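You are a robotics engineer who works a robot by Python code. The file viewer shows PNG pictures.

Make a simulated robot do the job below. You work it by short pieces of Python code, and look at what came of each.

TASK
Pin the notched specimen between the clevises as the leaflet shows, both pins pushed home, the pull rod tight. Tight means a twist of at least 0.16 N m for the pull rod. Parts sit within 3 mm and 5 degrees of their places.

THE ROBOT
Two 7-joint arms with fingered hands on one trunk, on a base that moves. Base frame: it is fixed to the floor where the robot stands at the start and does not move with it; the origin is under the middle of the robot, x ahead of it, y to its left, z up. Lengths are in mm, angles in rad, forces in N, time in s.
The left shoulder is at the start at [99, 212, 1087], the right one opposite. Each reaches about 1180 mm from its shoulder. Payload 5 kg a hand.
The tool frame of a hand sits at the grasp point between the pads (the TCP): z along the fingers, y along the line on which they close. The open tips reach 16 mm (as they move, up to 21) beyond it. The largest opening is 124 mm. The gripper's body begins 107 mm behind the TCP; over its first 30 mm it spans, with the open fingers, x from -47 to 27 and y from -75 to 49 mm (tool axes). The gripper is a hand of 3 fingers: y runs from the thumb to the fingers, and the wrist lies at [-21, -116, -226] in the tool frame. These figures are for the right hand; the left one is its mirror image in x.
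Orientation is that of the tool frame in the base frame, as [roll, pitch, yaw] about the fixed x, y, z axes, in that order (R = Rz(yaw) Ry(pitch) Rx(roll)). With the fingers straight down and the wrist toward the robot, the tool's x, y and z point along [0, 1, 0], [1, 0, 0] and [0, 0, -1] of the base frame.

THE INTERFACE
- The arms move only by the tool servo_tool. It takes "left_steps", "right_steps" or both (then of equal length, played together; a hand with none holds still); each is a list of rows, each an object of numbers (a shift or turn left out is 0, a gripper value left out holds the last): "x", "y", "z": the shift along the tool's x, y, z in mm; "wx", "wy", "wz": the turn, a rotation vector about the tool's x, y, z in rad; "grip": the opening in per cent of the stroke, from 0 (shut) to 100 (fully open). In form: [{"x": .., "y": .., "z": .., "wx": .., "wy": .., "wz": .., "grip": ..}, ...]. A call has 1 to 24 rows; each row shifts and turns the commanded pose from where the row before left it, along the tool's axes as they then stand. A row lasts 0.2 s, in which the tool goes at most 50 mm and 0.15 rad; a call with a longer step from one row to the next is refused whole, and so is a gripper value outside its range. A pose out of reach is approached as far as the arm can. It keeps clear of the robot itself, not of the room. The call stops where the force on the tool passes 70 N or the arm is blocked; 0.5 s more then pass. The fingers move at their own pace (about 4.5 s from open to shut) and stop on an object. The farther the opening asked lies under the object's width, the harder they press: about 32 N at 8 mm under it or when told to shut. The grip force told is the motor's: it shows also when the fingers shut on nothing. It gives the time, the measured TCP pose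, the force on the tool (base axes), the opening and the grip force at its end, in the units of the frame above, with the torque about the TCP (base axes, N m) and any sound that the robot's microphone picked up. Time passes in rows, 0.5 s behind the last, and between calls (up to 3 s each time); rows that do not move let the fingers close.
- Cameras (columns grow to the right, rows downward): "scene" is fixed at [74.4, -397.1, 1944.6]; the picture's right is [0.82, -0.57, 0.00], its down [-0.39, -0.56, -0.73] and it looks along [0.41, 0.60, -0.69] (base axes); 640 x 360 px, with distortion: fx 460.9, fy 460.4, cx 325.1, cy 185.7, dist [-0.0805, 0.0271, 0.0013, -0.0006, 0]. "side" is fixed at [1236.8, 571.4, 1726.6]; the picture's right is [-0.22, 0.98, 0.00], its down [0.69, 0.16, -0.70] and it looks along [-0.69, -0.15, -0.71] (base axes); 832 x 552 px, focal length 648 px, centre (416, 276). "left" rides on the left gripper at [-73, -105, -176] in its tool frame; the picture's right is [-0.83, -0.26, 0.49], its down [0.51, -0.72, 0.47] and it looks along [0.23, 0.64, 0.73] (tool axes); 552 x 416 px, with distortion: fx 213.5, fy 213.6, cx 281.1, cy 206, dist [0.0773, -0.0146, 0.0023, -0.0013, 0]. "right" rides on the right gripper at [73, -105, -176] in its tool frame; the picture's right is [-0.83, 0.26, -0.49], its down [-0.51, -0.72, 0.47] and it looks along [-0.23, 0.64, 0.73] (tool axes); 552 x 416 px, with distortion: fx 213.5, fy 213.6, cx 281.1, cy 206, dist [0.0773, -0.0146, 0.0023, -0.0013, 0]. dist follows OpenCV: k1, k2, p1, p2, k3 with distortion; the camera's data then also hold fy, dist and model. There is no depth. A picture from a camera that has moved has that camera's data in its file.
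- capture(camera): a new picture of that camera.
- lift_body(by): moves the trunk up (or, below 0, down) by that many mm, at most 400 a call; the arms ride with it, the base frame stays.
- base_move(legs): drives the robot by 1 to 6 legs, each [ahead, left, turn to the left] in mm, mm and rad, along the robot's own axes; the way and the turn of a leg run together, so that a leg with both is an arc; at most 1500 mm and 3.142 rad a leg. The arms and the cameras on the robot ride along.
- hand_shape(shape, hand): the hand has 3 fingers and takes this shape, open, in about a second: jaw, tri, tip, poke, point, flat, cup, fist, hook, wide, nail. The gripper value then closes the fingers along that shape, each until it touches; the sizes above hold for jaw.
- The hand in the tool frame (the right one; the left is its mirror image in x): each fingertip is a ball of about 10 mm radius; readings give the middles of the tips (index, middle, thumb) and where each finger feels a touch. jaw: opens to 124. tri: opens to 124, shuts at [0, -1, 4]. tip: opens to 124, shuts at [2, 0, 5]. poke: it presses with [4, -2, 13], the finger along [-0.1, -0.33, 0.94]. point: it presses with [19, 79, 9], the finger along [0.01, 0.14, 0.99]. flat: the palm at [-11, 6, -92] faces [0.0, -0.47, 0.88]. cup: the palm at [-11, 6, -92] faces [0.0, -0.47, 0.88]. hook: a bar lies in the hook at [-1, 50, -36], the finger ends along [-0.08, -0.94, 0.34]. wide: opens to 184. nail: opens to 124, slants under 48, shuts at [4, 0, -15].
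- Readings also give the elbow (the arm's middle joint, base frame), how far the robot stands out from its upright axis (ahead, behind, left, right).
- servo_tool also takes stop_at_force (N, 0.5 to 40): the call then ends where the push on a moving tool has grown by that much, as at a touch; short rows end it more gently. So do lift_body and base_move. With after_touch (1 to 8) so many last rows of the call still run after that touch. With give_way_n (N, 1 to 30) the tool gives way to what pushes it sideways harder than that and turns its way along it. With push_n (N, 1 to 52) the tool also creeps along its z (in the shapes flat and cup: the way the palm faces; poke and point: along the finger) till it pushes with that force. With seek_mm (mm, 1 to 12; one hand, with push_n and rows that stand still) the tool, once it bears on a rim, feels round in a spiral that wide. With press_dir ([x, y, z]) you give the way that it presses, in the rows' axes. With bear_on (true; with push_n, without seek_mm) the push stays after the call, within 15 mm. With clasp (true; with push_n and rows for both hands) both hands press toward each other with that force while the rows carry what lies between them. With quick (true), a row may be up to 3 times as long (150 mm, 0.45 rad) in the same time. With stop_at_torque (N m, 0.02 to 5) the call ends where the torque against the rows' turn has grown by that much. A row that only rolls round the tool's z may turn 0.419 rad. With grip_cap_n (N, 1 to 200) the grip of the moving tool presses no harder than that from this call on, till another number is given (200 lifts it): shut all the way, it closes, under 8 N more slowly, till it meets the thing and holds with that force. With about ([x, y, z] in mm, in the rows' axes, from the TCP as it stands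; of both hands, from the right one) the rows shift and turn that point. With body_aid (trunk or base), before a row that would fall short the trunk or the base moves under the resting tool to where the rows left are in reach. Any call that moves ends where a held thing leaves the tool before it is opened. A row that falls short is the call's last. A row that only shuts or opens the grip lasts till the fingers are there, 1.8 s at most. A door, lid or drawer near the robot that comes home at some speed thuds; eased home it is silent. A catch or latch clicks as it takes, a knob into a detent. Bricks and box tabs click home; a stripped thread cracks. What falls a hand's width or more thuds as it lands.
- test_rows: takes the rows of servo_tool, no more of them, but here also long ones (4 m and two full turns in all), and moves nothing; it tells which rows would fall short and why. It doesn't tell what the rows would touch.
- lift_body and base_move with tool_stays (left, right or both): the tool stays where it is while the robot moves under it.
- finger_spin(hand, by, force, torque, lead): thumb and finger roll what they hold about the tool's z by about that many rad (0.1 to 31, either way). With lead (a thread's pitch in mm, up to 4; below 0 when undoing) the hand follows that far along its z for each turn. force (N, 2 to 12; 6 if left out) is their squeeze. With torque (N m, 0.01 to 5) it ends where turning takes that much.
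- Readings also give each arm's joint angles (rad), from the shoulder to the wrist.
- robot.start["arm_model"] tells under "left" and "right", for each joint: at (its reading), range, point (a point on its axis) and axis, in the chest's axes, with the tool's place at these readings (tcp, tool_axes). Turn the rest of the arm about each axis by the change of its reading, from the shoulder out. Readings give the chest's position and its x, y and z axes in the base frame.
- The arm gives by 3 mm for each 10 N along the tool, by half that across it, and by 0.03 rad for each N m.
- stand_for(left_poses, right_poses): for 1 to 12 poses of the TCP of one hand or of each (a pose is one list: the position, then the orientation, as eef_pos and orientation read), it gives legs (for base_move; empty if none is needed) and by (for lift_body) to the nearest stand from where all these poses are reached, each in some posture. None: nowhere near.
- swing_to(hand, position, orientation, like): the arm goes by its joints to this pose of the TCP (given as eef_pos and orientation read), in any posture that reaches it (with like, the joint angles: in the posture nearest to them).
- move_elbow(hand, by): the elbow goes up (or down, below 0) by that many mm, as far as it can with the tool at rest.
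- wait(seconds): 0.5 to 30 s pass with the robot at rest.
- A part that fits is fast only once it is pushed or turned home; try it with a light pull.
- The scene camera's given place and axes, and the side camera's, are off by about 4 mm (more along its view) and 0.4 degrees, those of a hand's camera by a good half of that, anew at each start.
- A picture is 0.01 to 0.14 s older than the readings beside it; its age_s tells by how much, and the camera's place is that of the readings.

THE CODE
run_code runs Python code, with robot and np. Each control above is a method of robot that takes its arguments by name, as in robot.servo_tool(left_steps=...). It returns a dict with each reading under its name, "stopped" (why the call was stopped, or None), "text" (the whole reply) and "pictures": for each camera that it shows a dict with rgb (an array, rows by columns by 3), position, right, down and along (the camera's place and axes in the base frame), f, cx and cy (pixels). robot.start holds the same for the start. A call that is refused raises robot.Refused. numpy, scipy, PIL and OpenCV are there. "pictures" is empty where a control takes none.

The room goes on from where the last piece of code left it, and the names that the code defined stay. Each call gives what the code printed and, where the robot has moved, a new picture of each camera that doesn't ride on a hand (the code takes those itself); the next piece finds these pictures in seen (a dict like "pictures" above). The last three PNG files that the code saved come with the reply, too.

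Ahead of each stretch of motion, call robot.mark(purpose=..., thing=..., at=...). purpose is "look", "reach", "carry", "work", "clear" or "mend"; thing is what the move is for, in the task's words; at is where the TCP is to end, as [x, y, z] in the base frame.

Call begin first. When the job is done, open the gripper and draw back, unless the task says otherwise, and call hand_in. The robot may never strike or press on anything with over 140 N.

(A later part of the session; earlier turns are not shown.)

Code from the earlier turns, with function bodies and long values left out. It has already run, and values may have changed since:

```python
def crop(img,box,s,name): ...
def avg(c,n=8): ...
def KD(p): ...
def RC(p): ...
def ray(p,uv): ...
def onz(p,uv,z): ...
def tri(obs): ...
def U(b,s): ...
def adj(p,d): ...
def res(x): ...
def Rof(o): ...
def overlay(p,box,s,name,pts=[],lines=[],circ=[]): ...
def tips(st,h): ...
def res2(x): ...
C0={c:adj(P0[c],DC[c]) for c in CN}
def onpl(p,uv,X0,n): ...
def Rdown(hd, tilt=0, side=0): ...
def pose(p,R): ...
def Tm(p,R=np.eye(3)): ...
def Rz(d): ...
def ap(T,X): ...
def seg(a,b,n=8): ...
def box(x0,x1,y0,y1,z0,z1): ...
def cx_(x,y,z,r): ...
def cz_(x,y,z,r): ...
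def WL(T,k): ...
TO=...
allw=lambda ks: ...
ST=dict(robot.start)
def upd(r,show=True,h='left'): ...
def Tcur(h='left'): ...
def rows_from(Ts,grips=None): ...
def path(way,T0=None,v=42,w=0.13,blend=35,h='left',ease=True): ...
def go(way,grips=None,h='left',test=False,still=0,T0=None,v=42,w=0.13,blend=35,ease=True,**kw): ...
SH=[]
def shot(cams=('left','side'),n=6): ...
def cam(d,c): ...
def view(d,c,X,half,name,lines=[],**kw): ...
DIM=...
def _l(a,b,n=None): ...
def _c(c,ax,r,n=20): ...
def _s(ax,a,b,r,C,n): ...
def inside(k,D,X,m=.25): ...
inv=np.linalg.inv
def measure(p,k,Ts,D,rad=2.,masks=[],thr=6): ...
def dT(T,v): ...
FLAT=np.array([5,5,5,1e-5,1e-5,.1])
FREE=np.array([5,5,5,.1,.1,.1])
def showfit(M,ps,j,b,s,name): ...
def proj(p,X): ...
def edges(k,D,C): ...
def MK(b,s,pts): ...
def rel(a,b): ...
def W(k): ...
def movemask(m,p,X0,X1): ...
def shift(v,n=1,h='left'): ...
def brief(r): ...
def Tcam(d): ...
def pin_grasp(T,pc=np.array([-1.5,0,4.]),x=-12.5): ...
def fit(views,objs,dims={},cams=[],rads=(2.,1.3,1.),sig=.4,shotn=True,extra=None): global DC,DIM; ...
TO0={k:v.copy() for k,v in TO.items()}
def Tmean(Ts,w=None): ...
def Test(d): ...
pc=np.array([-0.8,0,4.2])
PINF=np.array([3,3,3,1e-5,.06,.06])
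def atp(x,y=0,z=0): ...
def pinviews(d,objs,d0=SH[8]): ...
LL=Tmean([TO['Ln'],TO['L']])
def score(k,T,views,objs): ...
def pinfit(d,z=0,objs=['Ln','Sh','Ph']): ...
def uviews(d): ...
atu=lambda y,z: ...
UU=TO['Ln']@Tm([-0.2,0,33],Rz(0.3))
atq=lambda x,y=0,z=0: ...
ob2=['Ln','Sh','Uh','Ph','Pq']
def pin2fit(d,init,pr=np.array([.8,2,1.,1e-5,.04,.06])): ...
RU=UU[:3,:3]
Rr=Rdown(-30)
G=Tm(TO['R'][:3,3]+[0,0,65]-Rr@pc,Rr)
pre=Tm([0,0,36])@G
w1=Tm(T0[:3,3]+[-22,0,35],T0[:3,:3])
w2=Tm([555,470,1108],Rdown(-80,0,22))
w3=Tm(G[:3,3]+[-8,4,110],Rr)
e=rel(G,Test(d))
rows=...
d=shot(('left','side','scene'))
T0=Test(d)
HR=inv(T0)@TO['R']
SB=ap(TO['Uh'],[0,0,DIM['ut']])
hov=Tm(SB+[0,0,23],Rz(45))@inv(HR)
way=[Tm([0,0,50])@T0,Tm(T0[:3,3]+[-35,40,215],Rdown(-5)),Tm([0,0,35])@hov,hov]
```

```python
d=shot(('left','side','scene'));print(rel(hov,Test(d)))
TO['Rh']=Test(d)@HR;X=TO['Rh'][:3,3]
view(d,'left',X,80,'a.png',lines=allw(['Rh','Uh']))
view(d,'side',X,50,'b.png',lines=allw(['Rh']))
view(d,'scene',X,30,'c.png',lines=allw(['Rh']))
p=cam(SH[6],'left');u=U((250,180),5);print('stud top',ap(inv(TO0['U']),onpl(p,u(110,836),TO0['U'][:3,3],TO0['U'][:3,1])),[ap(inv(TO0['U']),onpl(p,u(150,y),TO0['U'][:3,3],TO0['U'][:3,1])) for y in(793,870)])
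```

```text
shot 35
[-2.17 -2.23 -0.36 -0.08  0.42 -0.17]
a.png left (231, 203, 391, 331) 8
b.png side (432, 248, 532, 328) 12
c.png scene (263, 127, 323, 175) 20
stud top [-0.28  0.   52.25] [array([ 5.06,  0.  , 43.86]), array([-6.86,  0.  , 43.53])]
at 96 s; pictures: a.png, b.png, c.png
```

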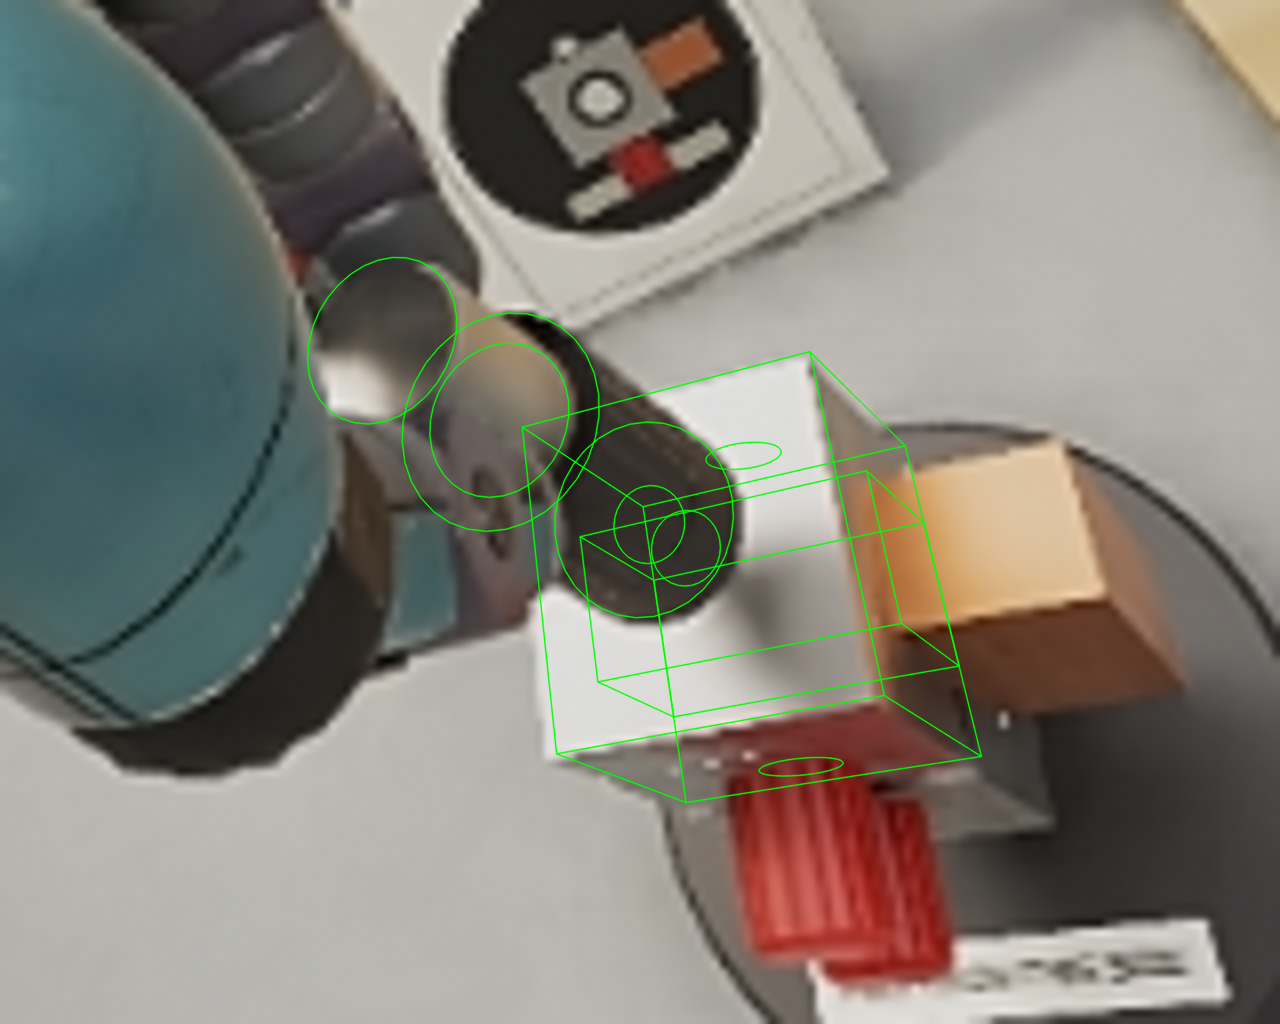

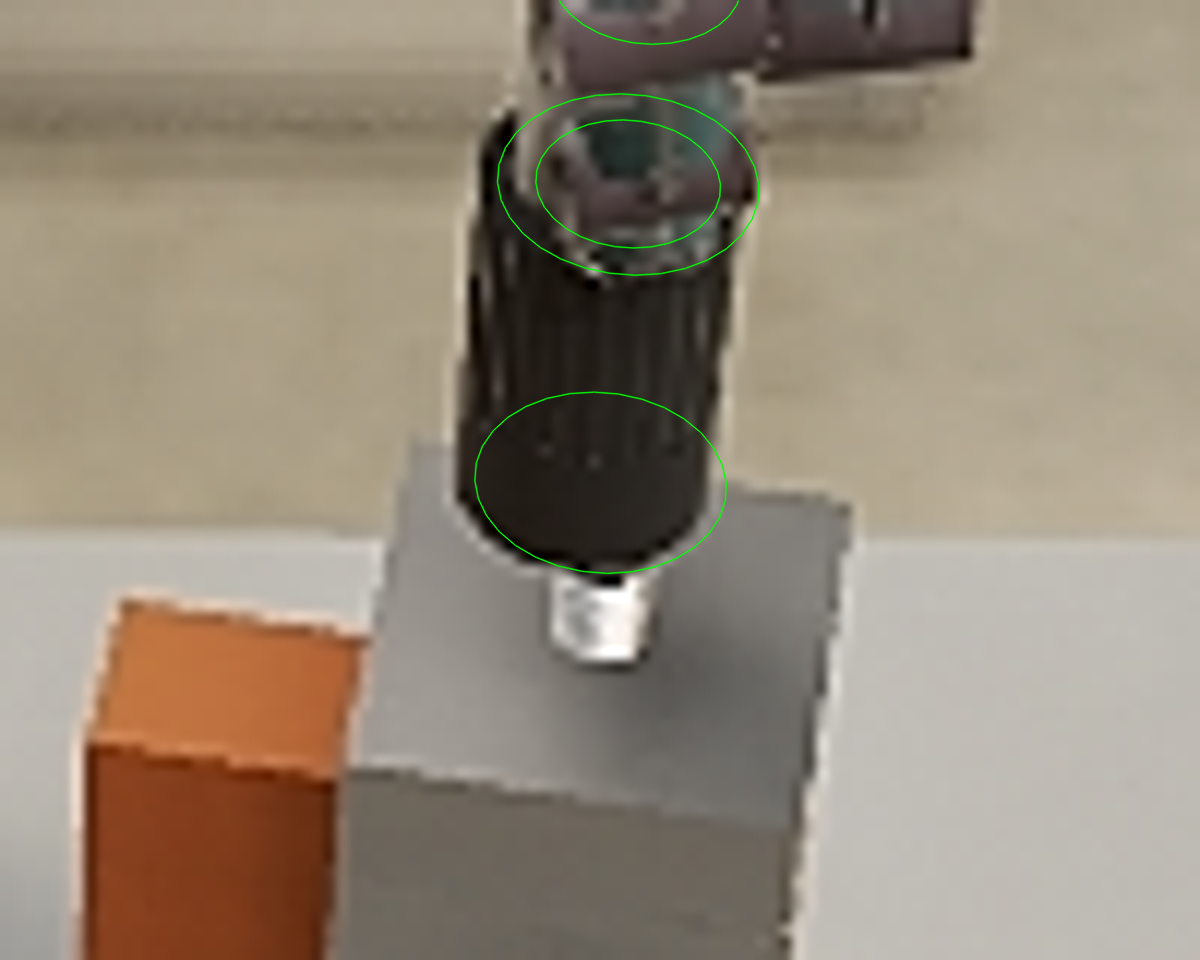

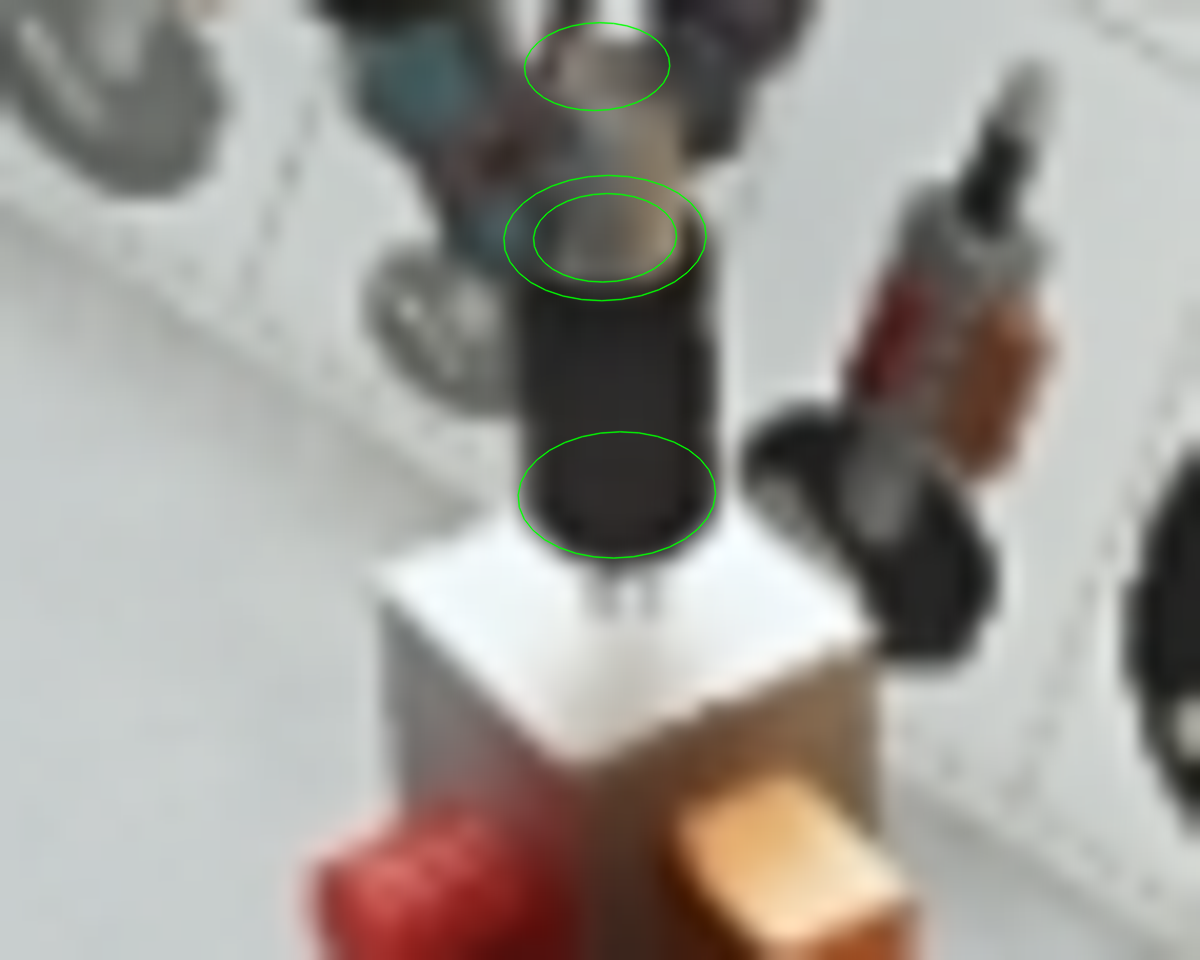

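```python
DIM['sH']=12.5
mLR=[MK((231,203),8,[(-1900,-900),(300,0),(480,260),(470,290),(420,255),(340,270),(305,330),(330,410),(470,400),(560,540),(530,630),(380,680),(200,790),(-1900,1700)])]
mSR=[MK((432,248),12,[(480,-900),(1200,-900),(990,70),(770,90),(760,220),(700,285),(580,290),(525,190)])]
mCR=[MK((263,127),20,[(250,-400),(900,-400),(800,40),(740,170),(690,165),(670,50),(570,50),(545,270),(480,290),(330,100)])]
ob3=ob2+['Rh']
RODF=np.array([3,3,3,.05,.05,1e-5])
def rodfit(d,show=True,rads=(1.5,1.2,1),use=(0,1,2)):
    X0,X1=SH[35]['T'][:3,3],d['T'][:3,3]
    V=[(d['left'],'left',ob3,mLR),(d['side'],'side',ob3,movemask(mSR,C0['side'],X0,X1)),(d['scene'],'scene',ob3,movemask(mCR,C0['scene'],X0,X1))]
    M,ps=fit([V[i] for i in use],{'Uh':FREE*.3,'Rh':RODF},rads=rads)
    UT=TO['Uh']@Tm([0,0,DIM['ut']]);A=inv(UT)@TO['Rh']
    print('rod bottom vs clevis top',A[:3,3],'lean x,y deg',np.degrees(A[:2,2]),'U/L',rel(LL,TO['Uh']))
    if show and len(use)==3: showfit(M,ps,0,(255,220,380,335),8,'a.png');showfit(M,ps,1,(450,250,520,325),12,'b.png');showfit(M,ps,2,(275,125,315,175),18,'c.png')
TO['Rh']=Tm([0,-2,0])@TO['Rh'];rodfit(d)
print(rel(Test(d),TO['Rh']))
```

```text
0Ln:31/0.34 0Sh:45/0.22 0Uh:66/0.18 0Ph:27/0.27 0Pq:47/0.33 0Rh:48/0.10 1Ln:77/0.20 1Sh:30/0.15 1Uh:90/0.18 1Ph:9/0.10 1Pq:10/0.10 1Rh:35/0.19 2Ln:37/0.20 2Sh:45/0.10 2Uh:71/0.18 2Ph:29/0.20 2Pq:44/0.30 2Rh:52/0.11
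Uh [ 607.07  527.48 1007.63] [-0.23 -0.15  0.91] sd [0.22 0.14 0.23 0.27 0.31 0.23]
Rh [ 604.62  523.18 1070.58] [ 0.79  0.79 45.18] sd [0.25 0.18 0.4  0.25 0.37 0.  ]
shot noise [[ 1.61 -1.1   0.65  1.03  0.93 -0.85]]
rod bottom vs clevis top [-2.35 -4.51 23.29] lean x,y deg [ 1.26 -0.24] U/L [ 1.06 -0.39 33.09 -0.23 -0.15 -0.26]
[  -3.75   -0.49   69.36 -155.15  -88.92   -1.15]
at 96 s; pictures: a.png, b.png, c.png
```

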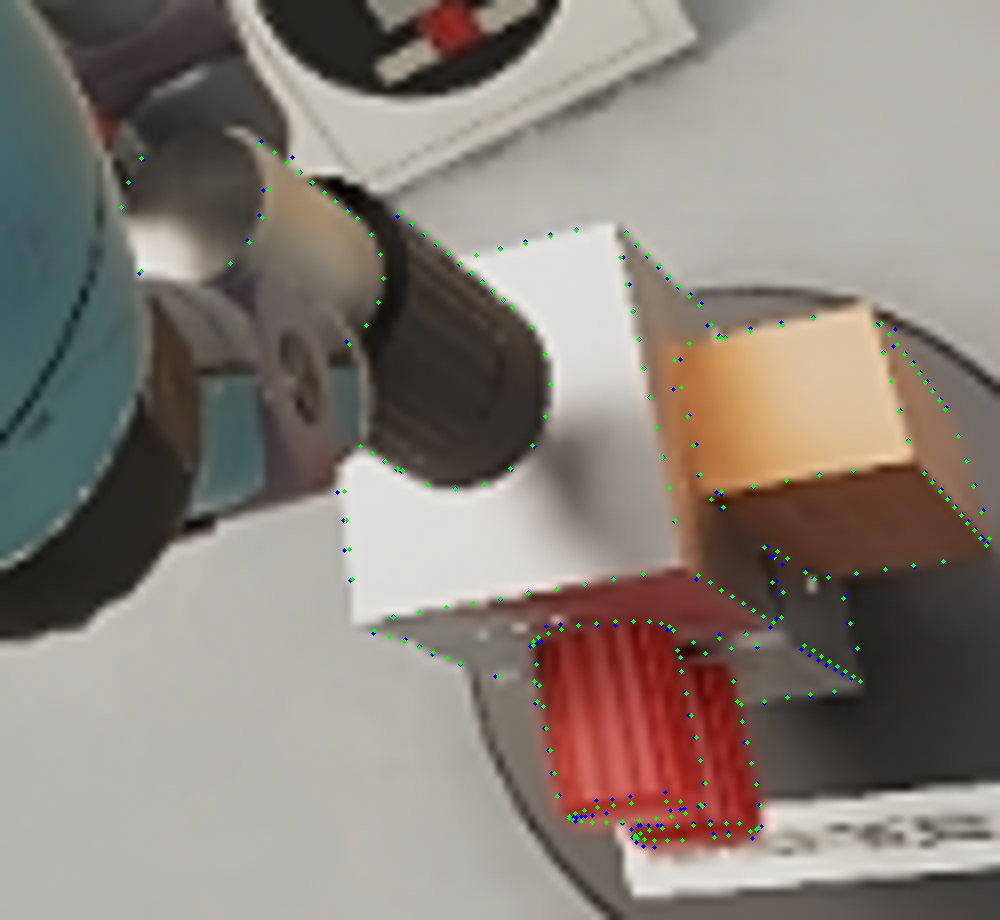

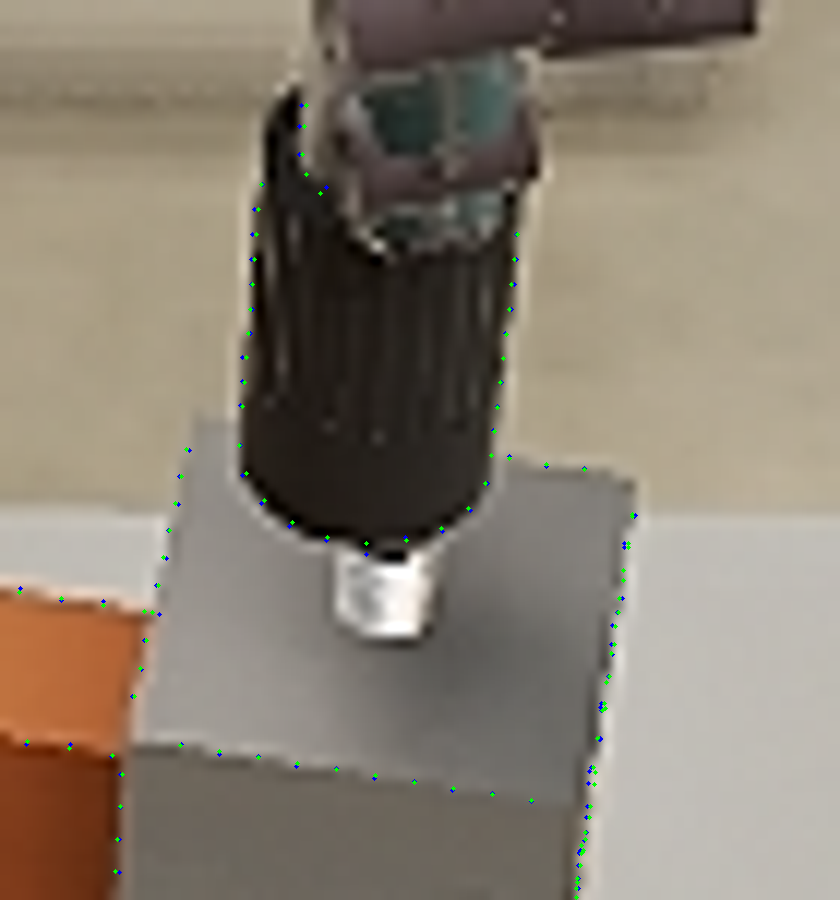

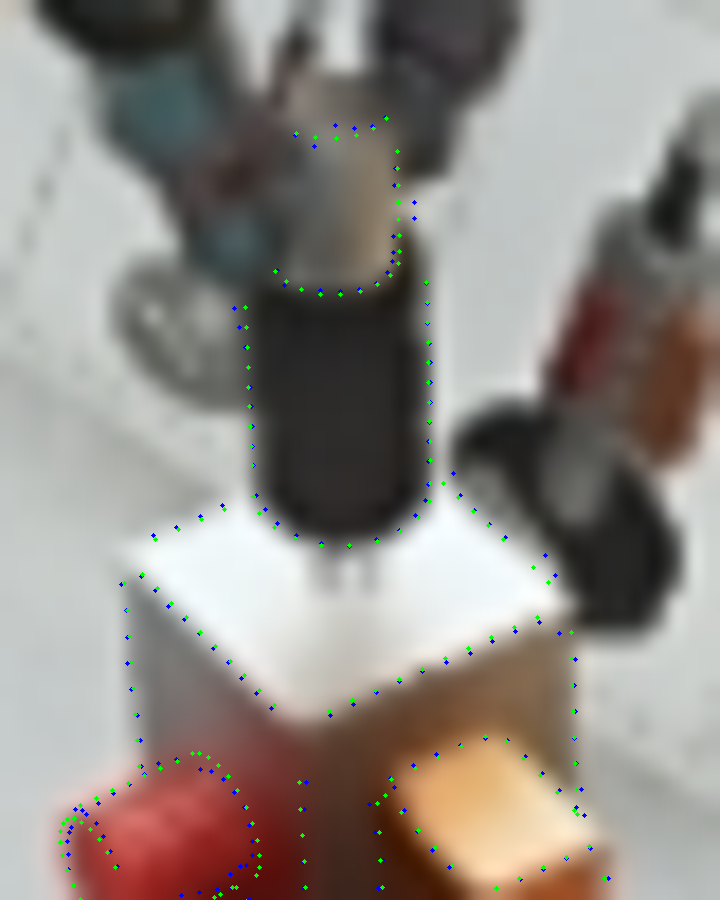

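```python
T0=Test(d);HR=inv(T0)@TO['Rh'];SB=ap(TO['Uh'],[0,0,DIM['ut']])
atr=lambda z,x=0,y=0:Tm(SB+[x,y,z],Rz(45.2))@inv(HR)
robot.mark(purpose='carry',thing='pull rod',at=atr(9)[:3,3].tolist())
Ts=[T0,Tmean([T0,atr(21)]),atr(20.5,-.2,-.4),atr(17.5,-.2,-.4),atr(15,-.2,-.4)]
r=brief(robot.servo_tool(left_steps=rows_from(Ts)+[{'x':0.}]*2))
d=shot(('left','side','scene'));TO['Rh']=Test(d)@HR;print(TO['Rh'][:3,3]-SB)
rodfit(d,rads=(2,1.5,1.2,1))
```

```text
{'stopped': None, 'clock': 97.2, 'eef_pos': [606.3, 529.0, 1132.3], 'wrist_force': [-0.2, -0.1, -3.2], 'mean force': [-0.11, 0.14, -3.65], 'torque': [-0.03, 0.01, 0.0], 'opening': 12.9, 'finger_force': 31.9, 'touch': [[-3.1, 10.1, 4.9], None, [-2.2, -11.5, 2.9]]}
["left joints allow a turn about the tool's z of: [3.316, -2.618]"]
shot 36
[ 1.21 -1.93 15.45]
0Ln:30/0.20 0Sh:45/0.30 0Uh:70/0.10 0Ph:28/0.49 0Pq:48/0.40 0Rh:49/0.13 1Ln:75/0.20 1Sh:30/0.10 1Uh:88/0.17 1Ph:9/0.10 1Pq:10/0.10 1Rh:35/0.19 2Ln:37/0.20 2Sh:45/0.10 2Uh:72/0.19 2Ph:30/0.15 2Pq:44/0.25 2Rh:57/0.21
Uh [ 607.23  527.57 1007.71] [-0.02 -0.22  1.04] sd [0.2  0.14 0.23 0.26 0.3  0.22]
Rh [ 607.11  526.46 1062.67] [-0.01  0.19 45.25] sd [0.26 0.18 0.38 0.25 0.39 0.  ]
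shot noise [[-0.64  0.62  0.54 -0.12 -0.31  0.11]]
rod bottom vs clevis top [ 0.07 -1.12 15.31] lean x,y deg [0.35 0.12] U/L [ 1.23 -0.31 33.17 -0.02 -0.22 -0.13]
at 97 s; pictures: scene, side, a.png, b.png, c.png
```

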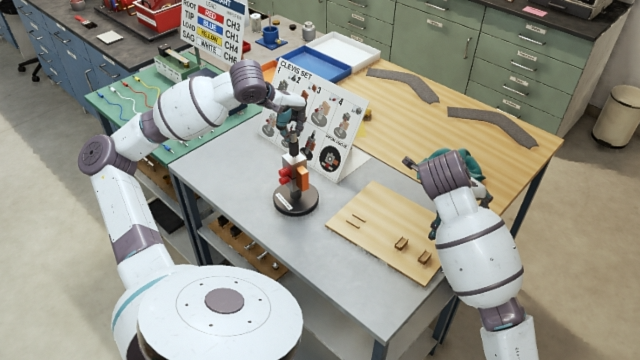

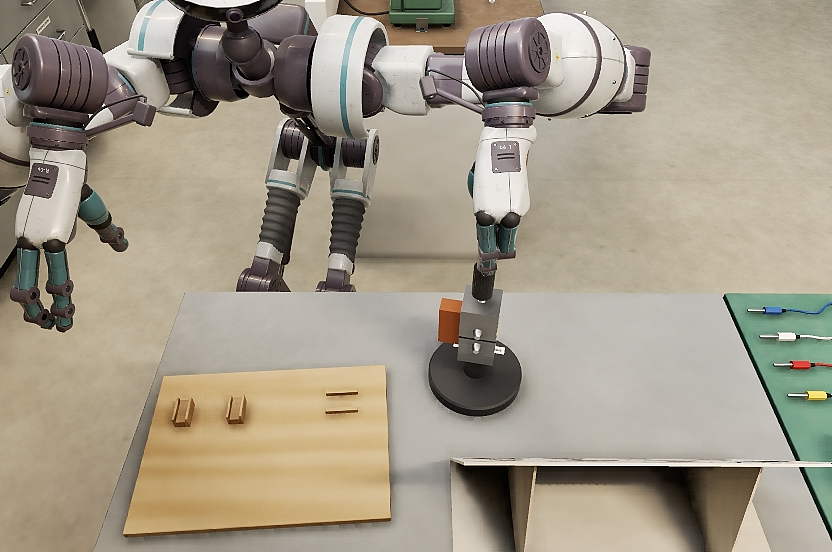

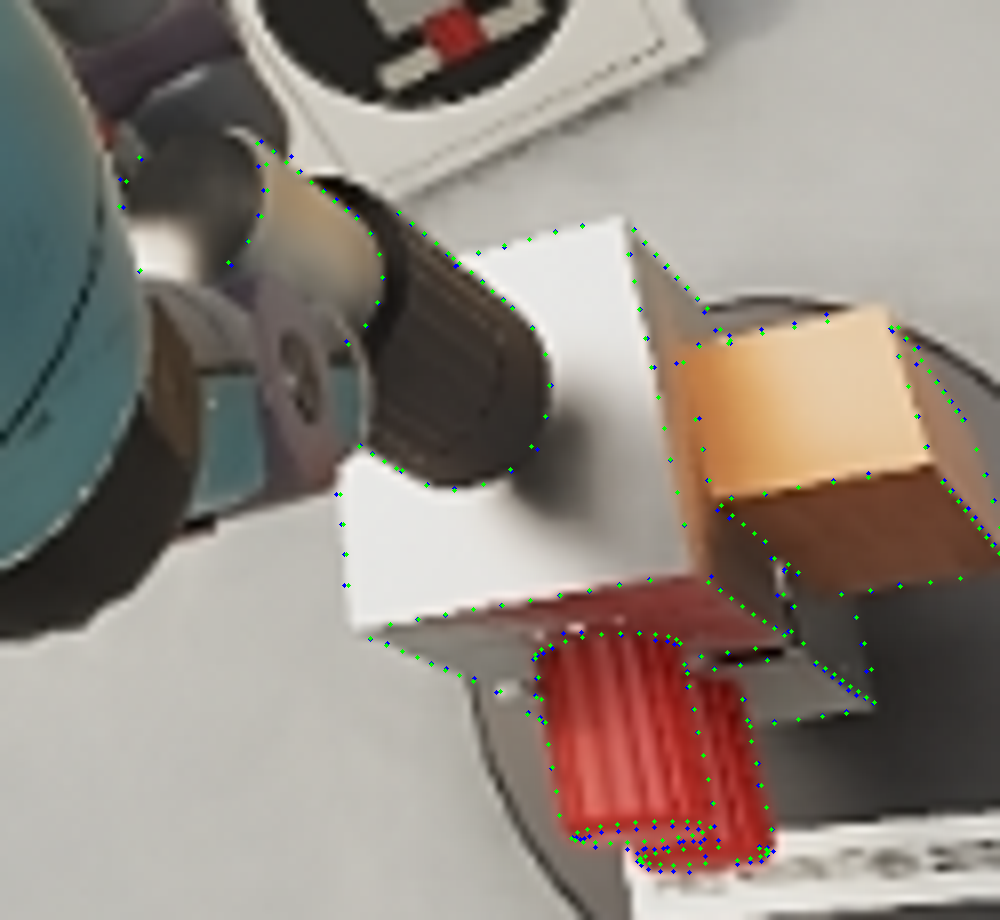

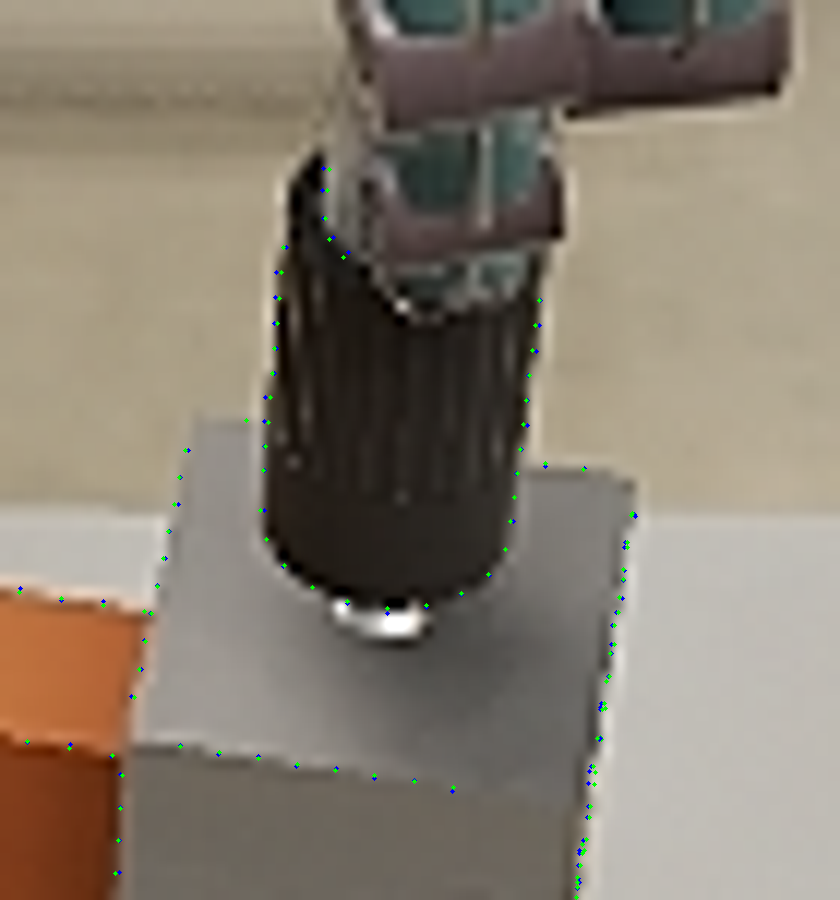

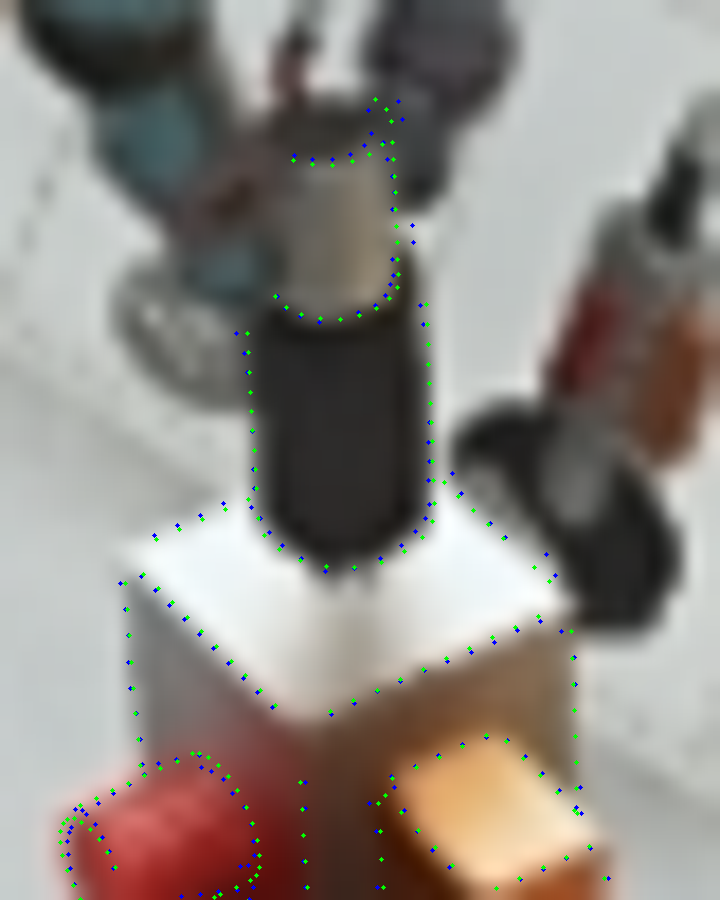

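```python
T0=Test(d);HR=inv(T0)@TO['Rh']
r=brief(robot.servo_tool(left_steps=shift([0,1.0,-0.7])+shift([0,0,-14],8)+[{'x':0.}]*2,stop_at_force=5))
d=shot(('left','side','scene'));TO['Rh']=Test(d)@HR;print(TO['Rh'][:3,3]-SB)
rodfit(d,rads=(2,1.5,1.2,1))
```

```text
{'stopped': "stopped in row 10 (left hand): the force on the tool changed by as much as was asked; the commanded pose now lies on the row's line, as far along as the tool got", 'clock': 99.6, 'eef_pos': [606.9, 530.8, 1122.6], 'wrist_force': [-0.4, -0.1, -2.3], 'torque': [0.0, 0.06, -0.02], 'opening': 13.0, 'finger_force': 31.5, 'touch': [[-2.6, 11.0, 5.1], None, [-1.2, -11.0, 2.7]]}
["left joints allow a turn about the tool's z of: [3.316, -2.618]", "stopped in row 10 (left hand): the force on the tool changed by as much as was asked; the commanded pose now lies on the row's line, as far along as the tool got"]
shot 37
[0.81 0.33 6.31]
0Ln:31/0.39 0Sh:44/0.31 0Uh:69/0.11 0Ph:26/0.25 0Pq:49/0.30 0Rh:51/0.17 1Ln:77/0.20 1Sh:30/0.10 1Uh:89/0.19 1Ph:9/0.10 1Pq:10/0.10 1Rh:35/0.11 2Ln:36/0.20 2Sh:45/0.10 2Uh:69/0.20 2Ph:30/0.10 2Pq:43/0.30 2Rh:58/0.11
Uh [ 607.35  527.54 1007.83] [-0.14 -0.16  1.05] sd [0.19 0.14 0.23 0.25 0.29 0.22]
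Rh [ 607.27  527.45 1053.03] [-0.35 -0.03 45.17] sd [0.24 0.18 0.36 0.25 0.37 0.  ]
shot noise [[ 0.7   1.11  0.64 -0.64  0.34  0.11]]
rod bottom vs clevis top [ 0.05 -0.19  5.54] lean x,y deg [-0.1   0.09] U/L [ 1.34 -0.34 33.29 -0.14 -0.16 -0.12]
at 100 s; pictures: scene, side, a.png, b.png, c.png
```

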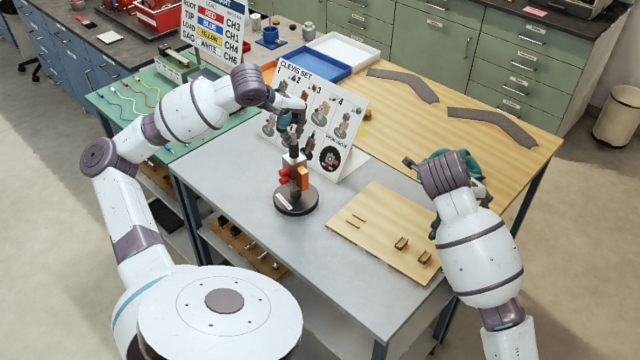

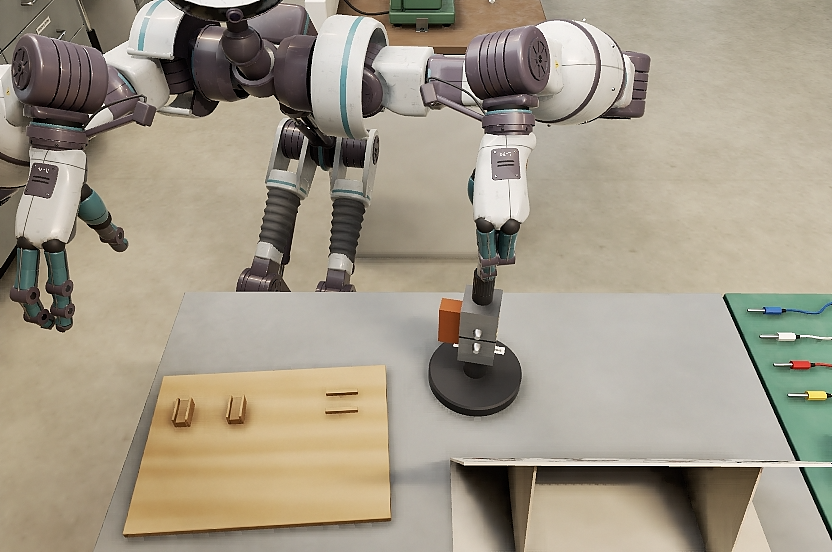

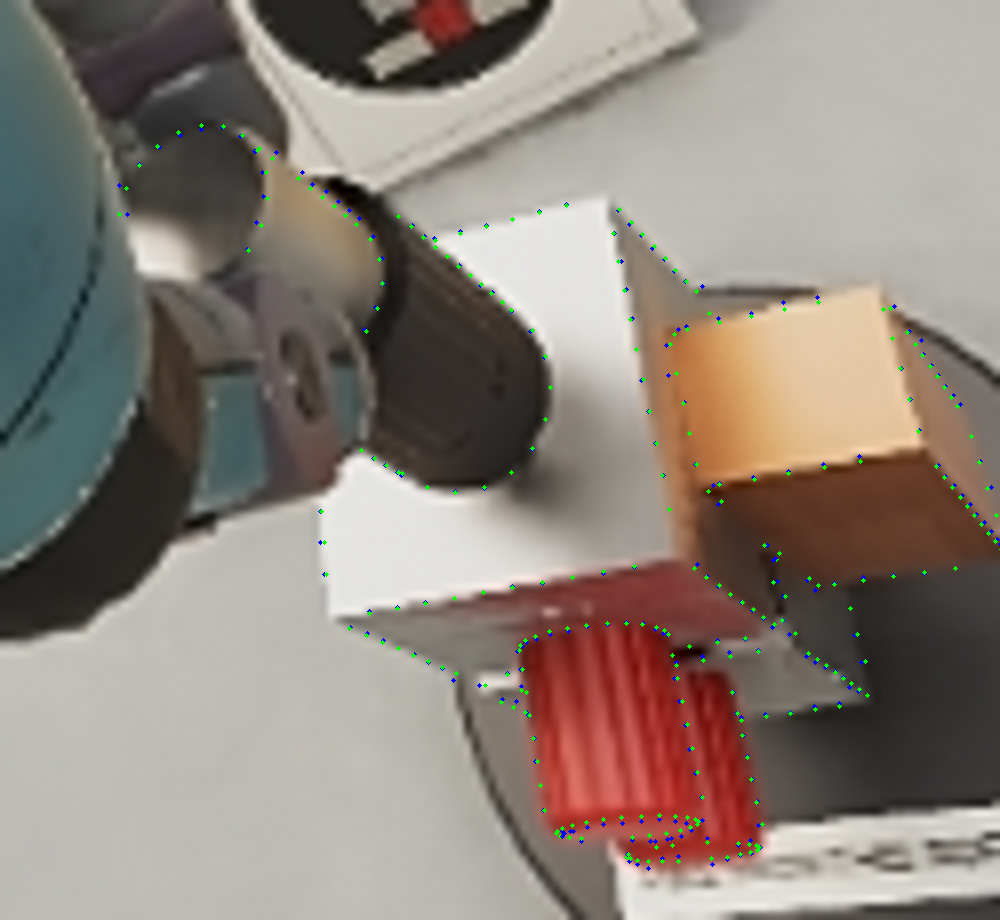

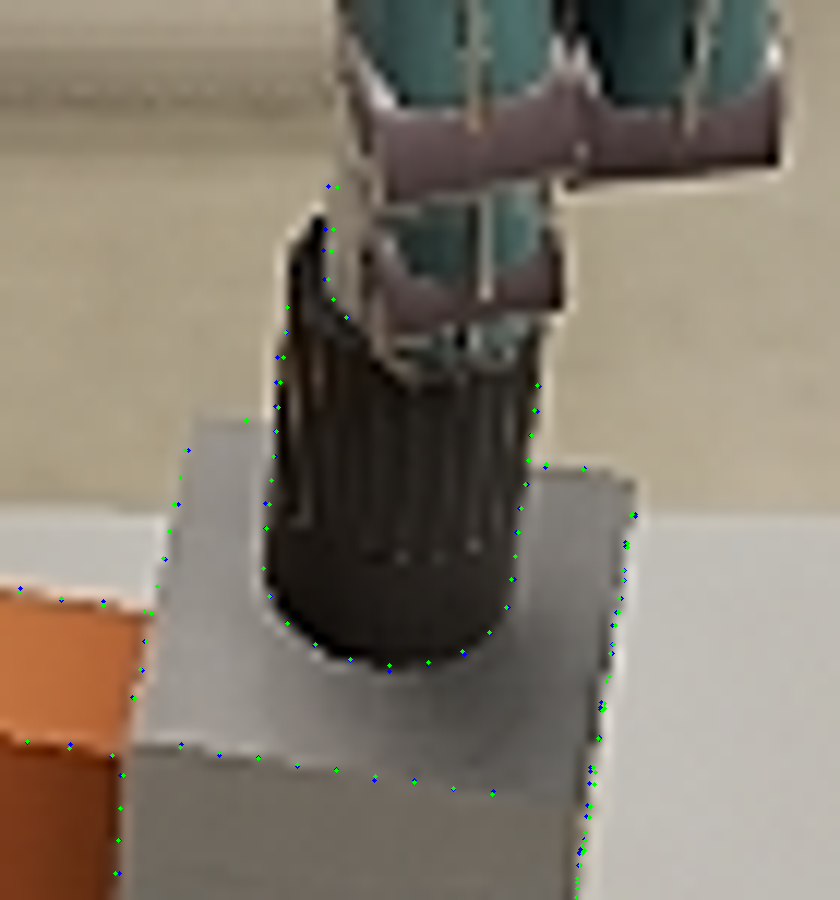

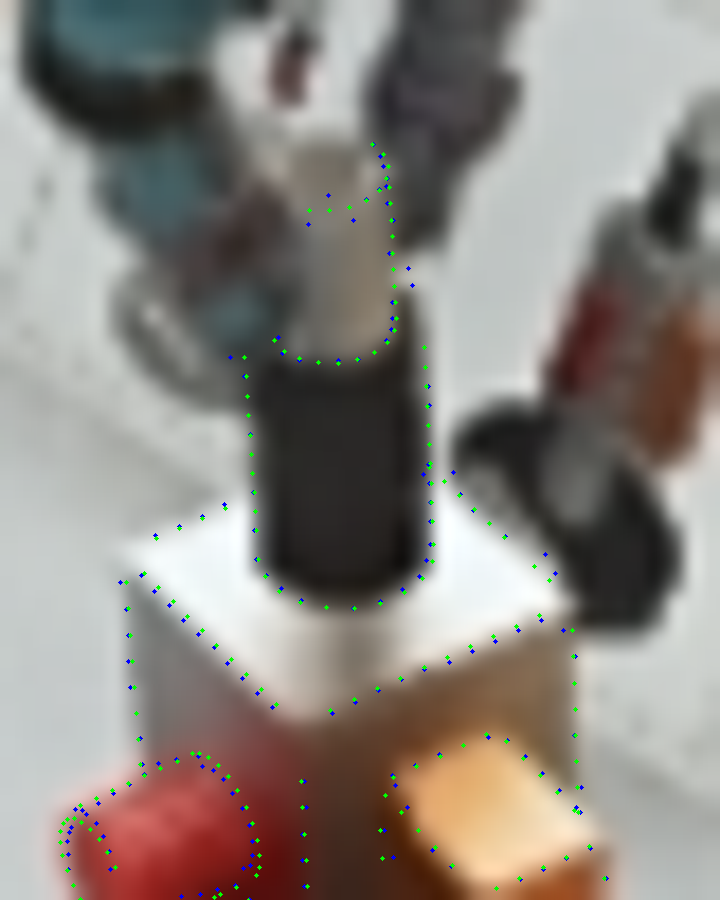

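```python
robot.mark(purpose='work',thing='pull rod',at=(Test(d)[:3,3]-[0,0,5.5]).tolist())
upd(robot.finger_spin(hand='left',by=6.3,force=8,torque=0.2,lead=1.75))
d=shot(('left','side','scene'));print(Test(d)[:3,3]-SB)
TO['Rh']=Tm([0,0,-1.2])@TO['Rh']
rodfit(d,rads=(2,1.5,1.2,1))
```

```text
clock: 124.0
left_eef_pos: [605.8, 530.5, 1121.4]
left_orientation: [3.119, 0.0, 1.83]
left_wrist_force: [1.0, 0.3, -0.6]
left_torque: [0.01, -0.02, -0.03]
left_opening: 23.7
left_finger_force: 0.0
left_shape: tip
left_fingertips: [[-2.6, 20.9, 4.8], [12.1, -3.2, -61.8], [-1.3, -23.3, 3.3]]
left_joint angles: [0.714, 1.649, 0.459, 2.007, 1.442, -1.513, 0.693]
left_elbow: [127.4, 685.4, 1139.4]
chest position: [82.5, -0.6, 1098.3]
fingers rolled: 6.283
strokes: 12
shot 38
[-0.48  3.06 73.03]
0Ln:30/0.40 0Sh:45/0.20 0Uh:66/0.13 0Ph:27/0.20 0Pq:48/0.20 0Rh:50/0.13 1Ln:74/0.20 1Sh:30/0.10 1Uh:91/0.12 1Ph:9/0.10 1Pq:10/0.10 1Rh:39/0.11 2Ln:37/0.20 2Sh:45/0.10 2Uh:73/0.20 2Ph:30/0.10 2Pq:47/0.20 2Rh:60/0.10
Uh [ 607.29  527.58 1007.75] [-0.11 -0.26  0.81] sd [0.19 0.14 0.22 0.26 0.28 0.22]
Rh [ 607.05  527.65 1050.36] [ 0.36 -0.09 45.17] sd [0.26 0.18 0.35 0.22 0.37 0.  ]
shot noise [[ 0.15  0.32 -0.01  0.09  0.4  -0.18]]
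rod bottom vs clevis top [-0.04 -0.02  2.96] lean x,y deg [ 0.46 -0.43] U/L [ 1.28 -0.29 33.21 -0.11 -0.26 -0.36]
at 124 s; pictures: scene, side, a.png, b.png, c.png
```

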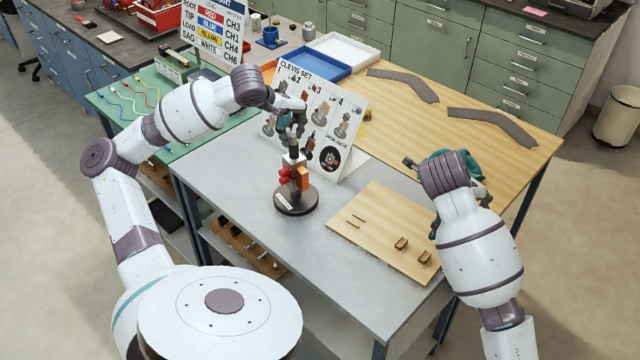

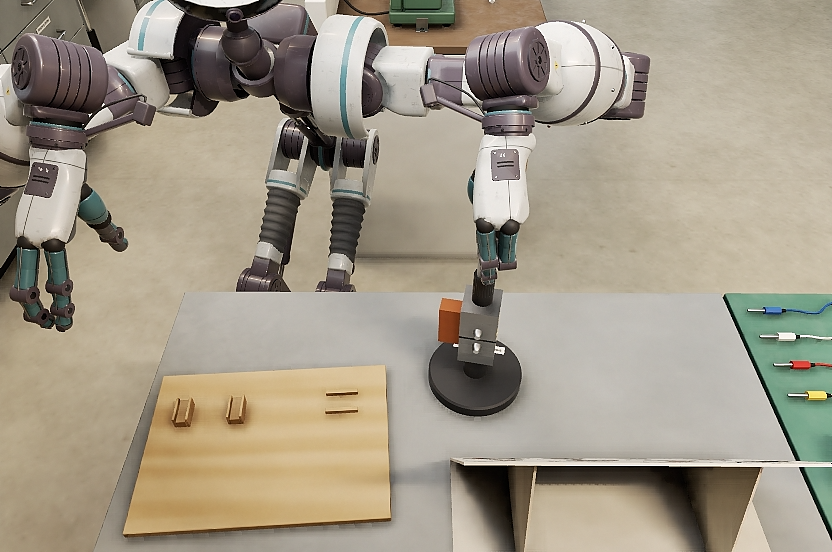

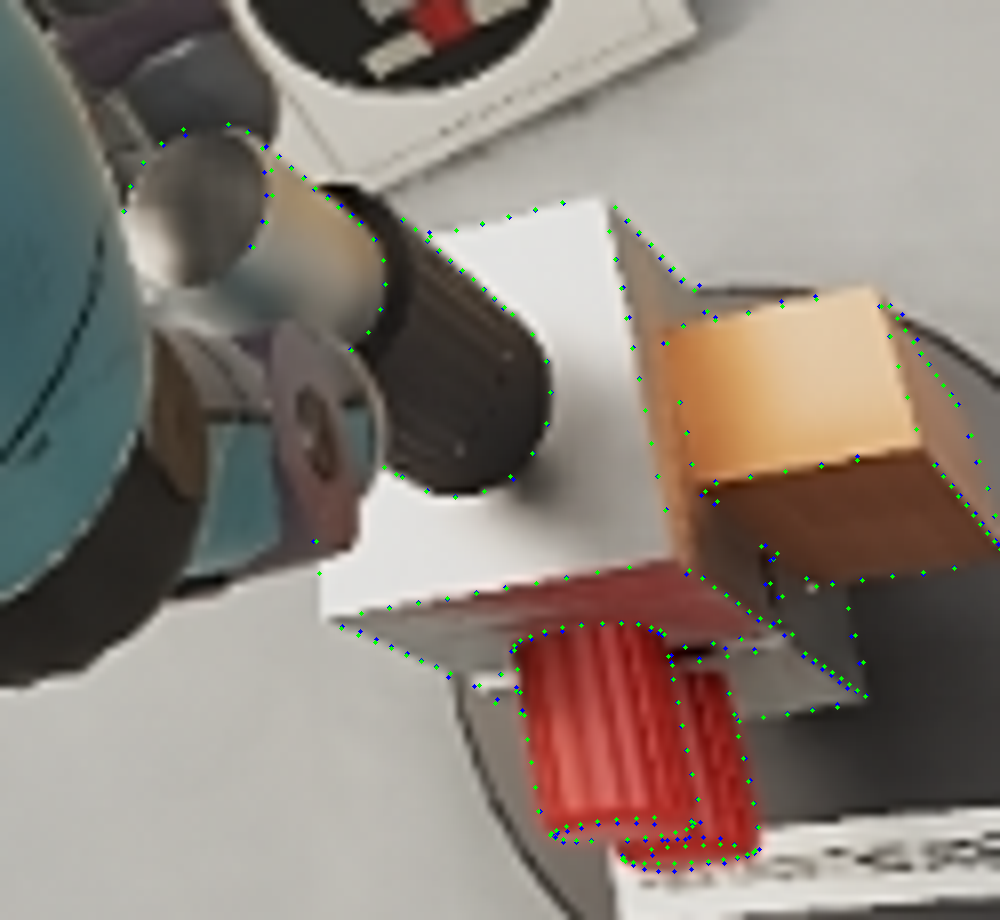

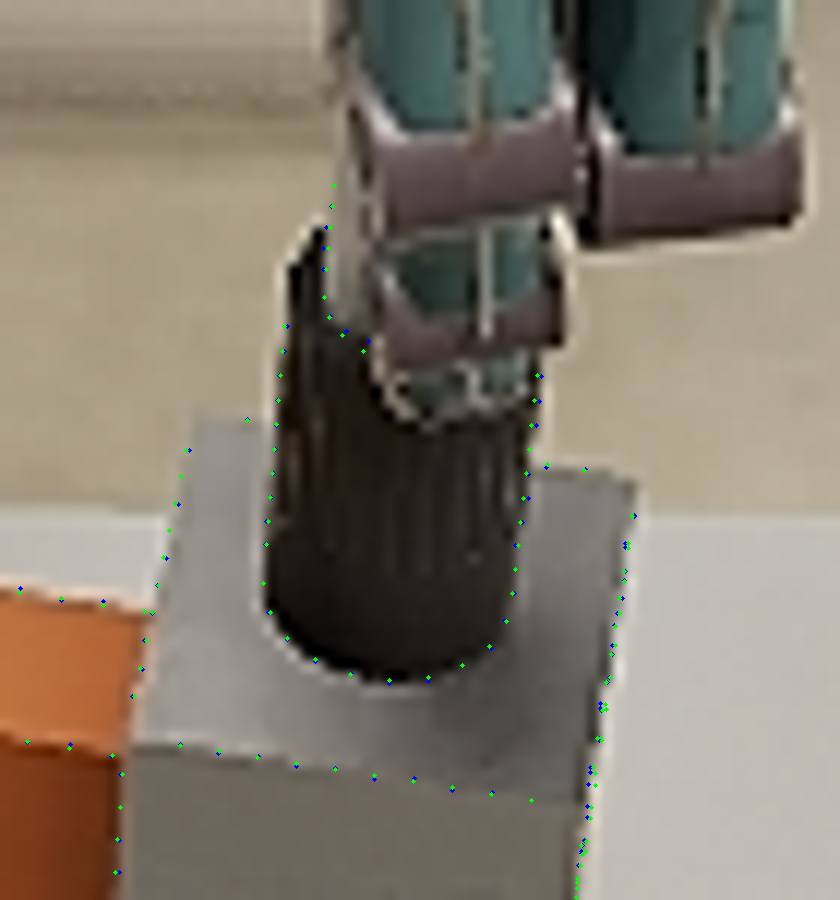

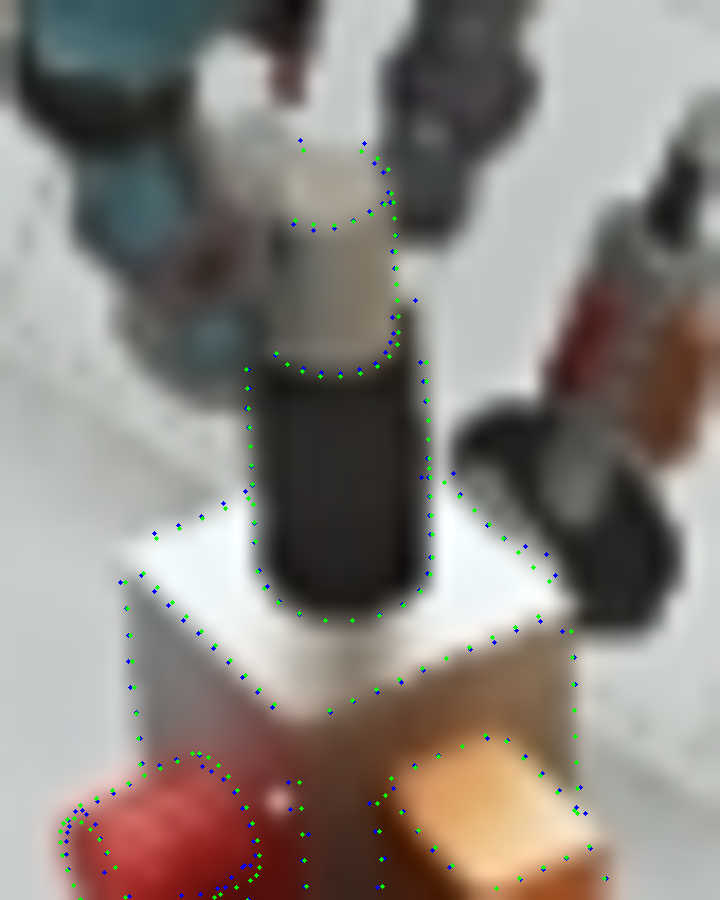

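```python
upd(robot.finger_spin(hand='left',by=12,force=10,torque=0.24,lead=2.5))
d=shot(('left','side','scene'));print(Test(d)[:3,3]-SB)
TO['Rh']=Tm([0,0,-2.4])@TO['Rh']
rodfit(d,rads=(2,1.5,1.2,1))
```

```text
clock: 191.9
left_eef_pos: [607.2, 526.6, 1120.2]
left_orientation: [3.123, 0.011, 2.158]
left_wrist_force: [-1.2, -0.2, 0.5]
left_torque: [0.01, -0.01, 0.0]
left_opening: 41.0
left_finger_force: 0.0
left_shape: tip
left_fingertips: [[-2.5, 28.7, 4.8], [12.3, -4.5, -56.0], [-0.8, -30.3, 2.3]]
left_joint angles: [0.684, 1.763, 0.415, 2.042, 1.377, -1.573, 1.065]
left_elbow: [124.7, 683.1, 1192.2]
chest position: [82.5, -0.8, 1098.3]
fingers rolled: 11.938
strokes: 20
stopped: the twist at the wrist rose to the torque asked for
shot 39
[-0.04  1.72 72.84]
0Ln:31/0.59 0Sh:45/0.16 0Uh:60/0.17 0Ph:30/0.25 0Pq:40/0.55 0Rh:49/0.20 1Ln:74/0.20 1Sh:30/0.40 1Uh:87/0.25 1Ph:10/0.30 1Pq:8/0.35 1Rh:31/0.11 2Ln:38/0.20 2Sh:44/0.30 2Uh:70/0.30 2Ph:30/0.20 2Pq:35/0.40 2Rh:55/0.47
Uh [ 606.75  527.9  1008.15] [-0.8   0.38 -0.76] sd [0.2  0.18 0.26 0.31 0.33 0.27]
Rh [ 607.12  528.37 1047.92] [ 0.08  0.13 45.17] sd [0.25 0.19 0.38 0.28 0.41 0.  ]
shot noise [[ 2.61 -0.66  0.47  1.34  1.93 -1.28]]
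rod bottom vs clevis top [ 0.1  -0.08  0.12] lean x,y deg [-0.24 -0.76] U/L [ 0.75  0.03 33.62 -0.8   0.4  -1.93]
at 192 s; pictures: scene, side, a.png, b.png, c.png
```

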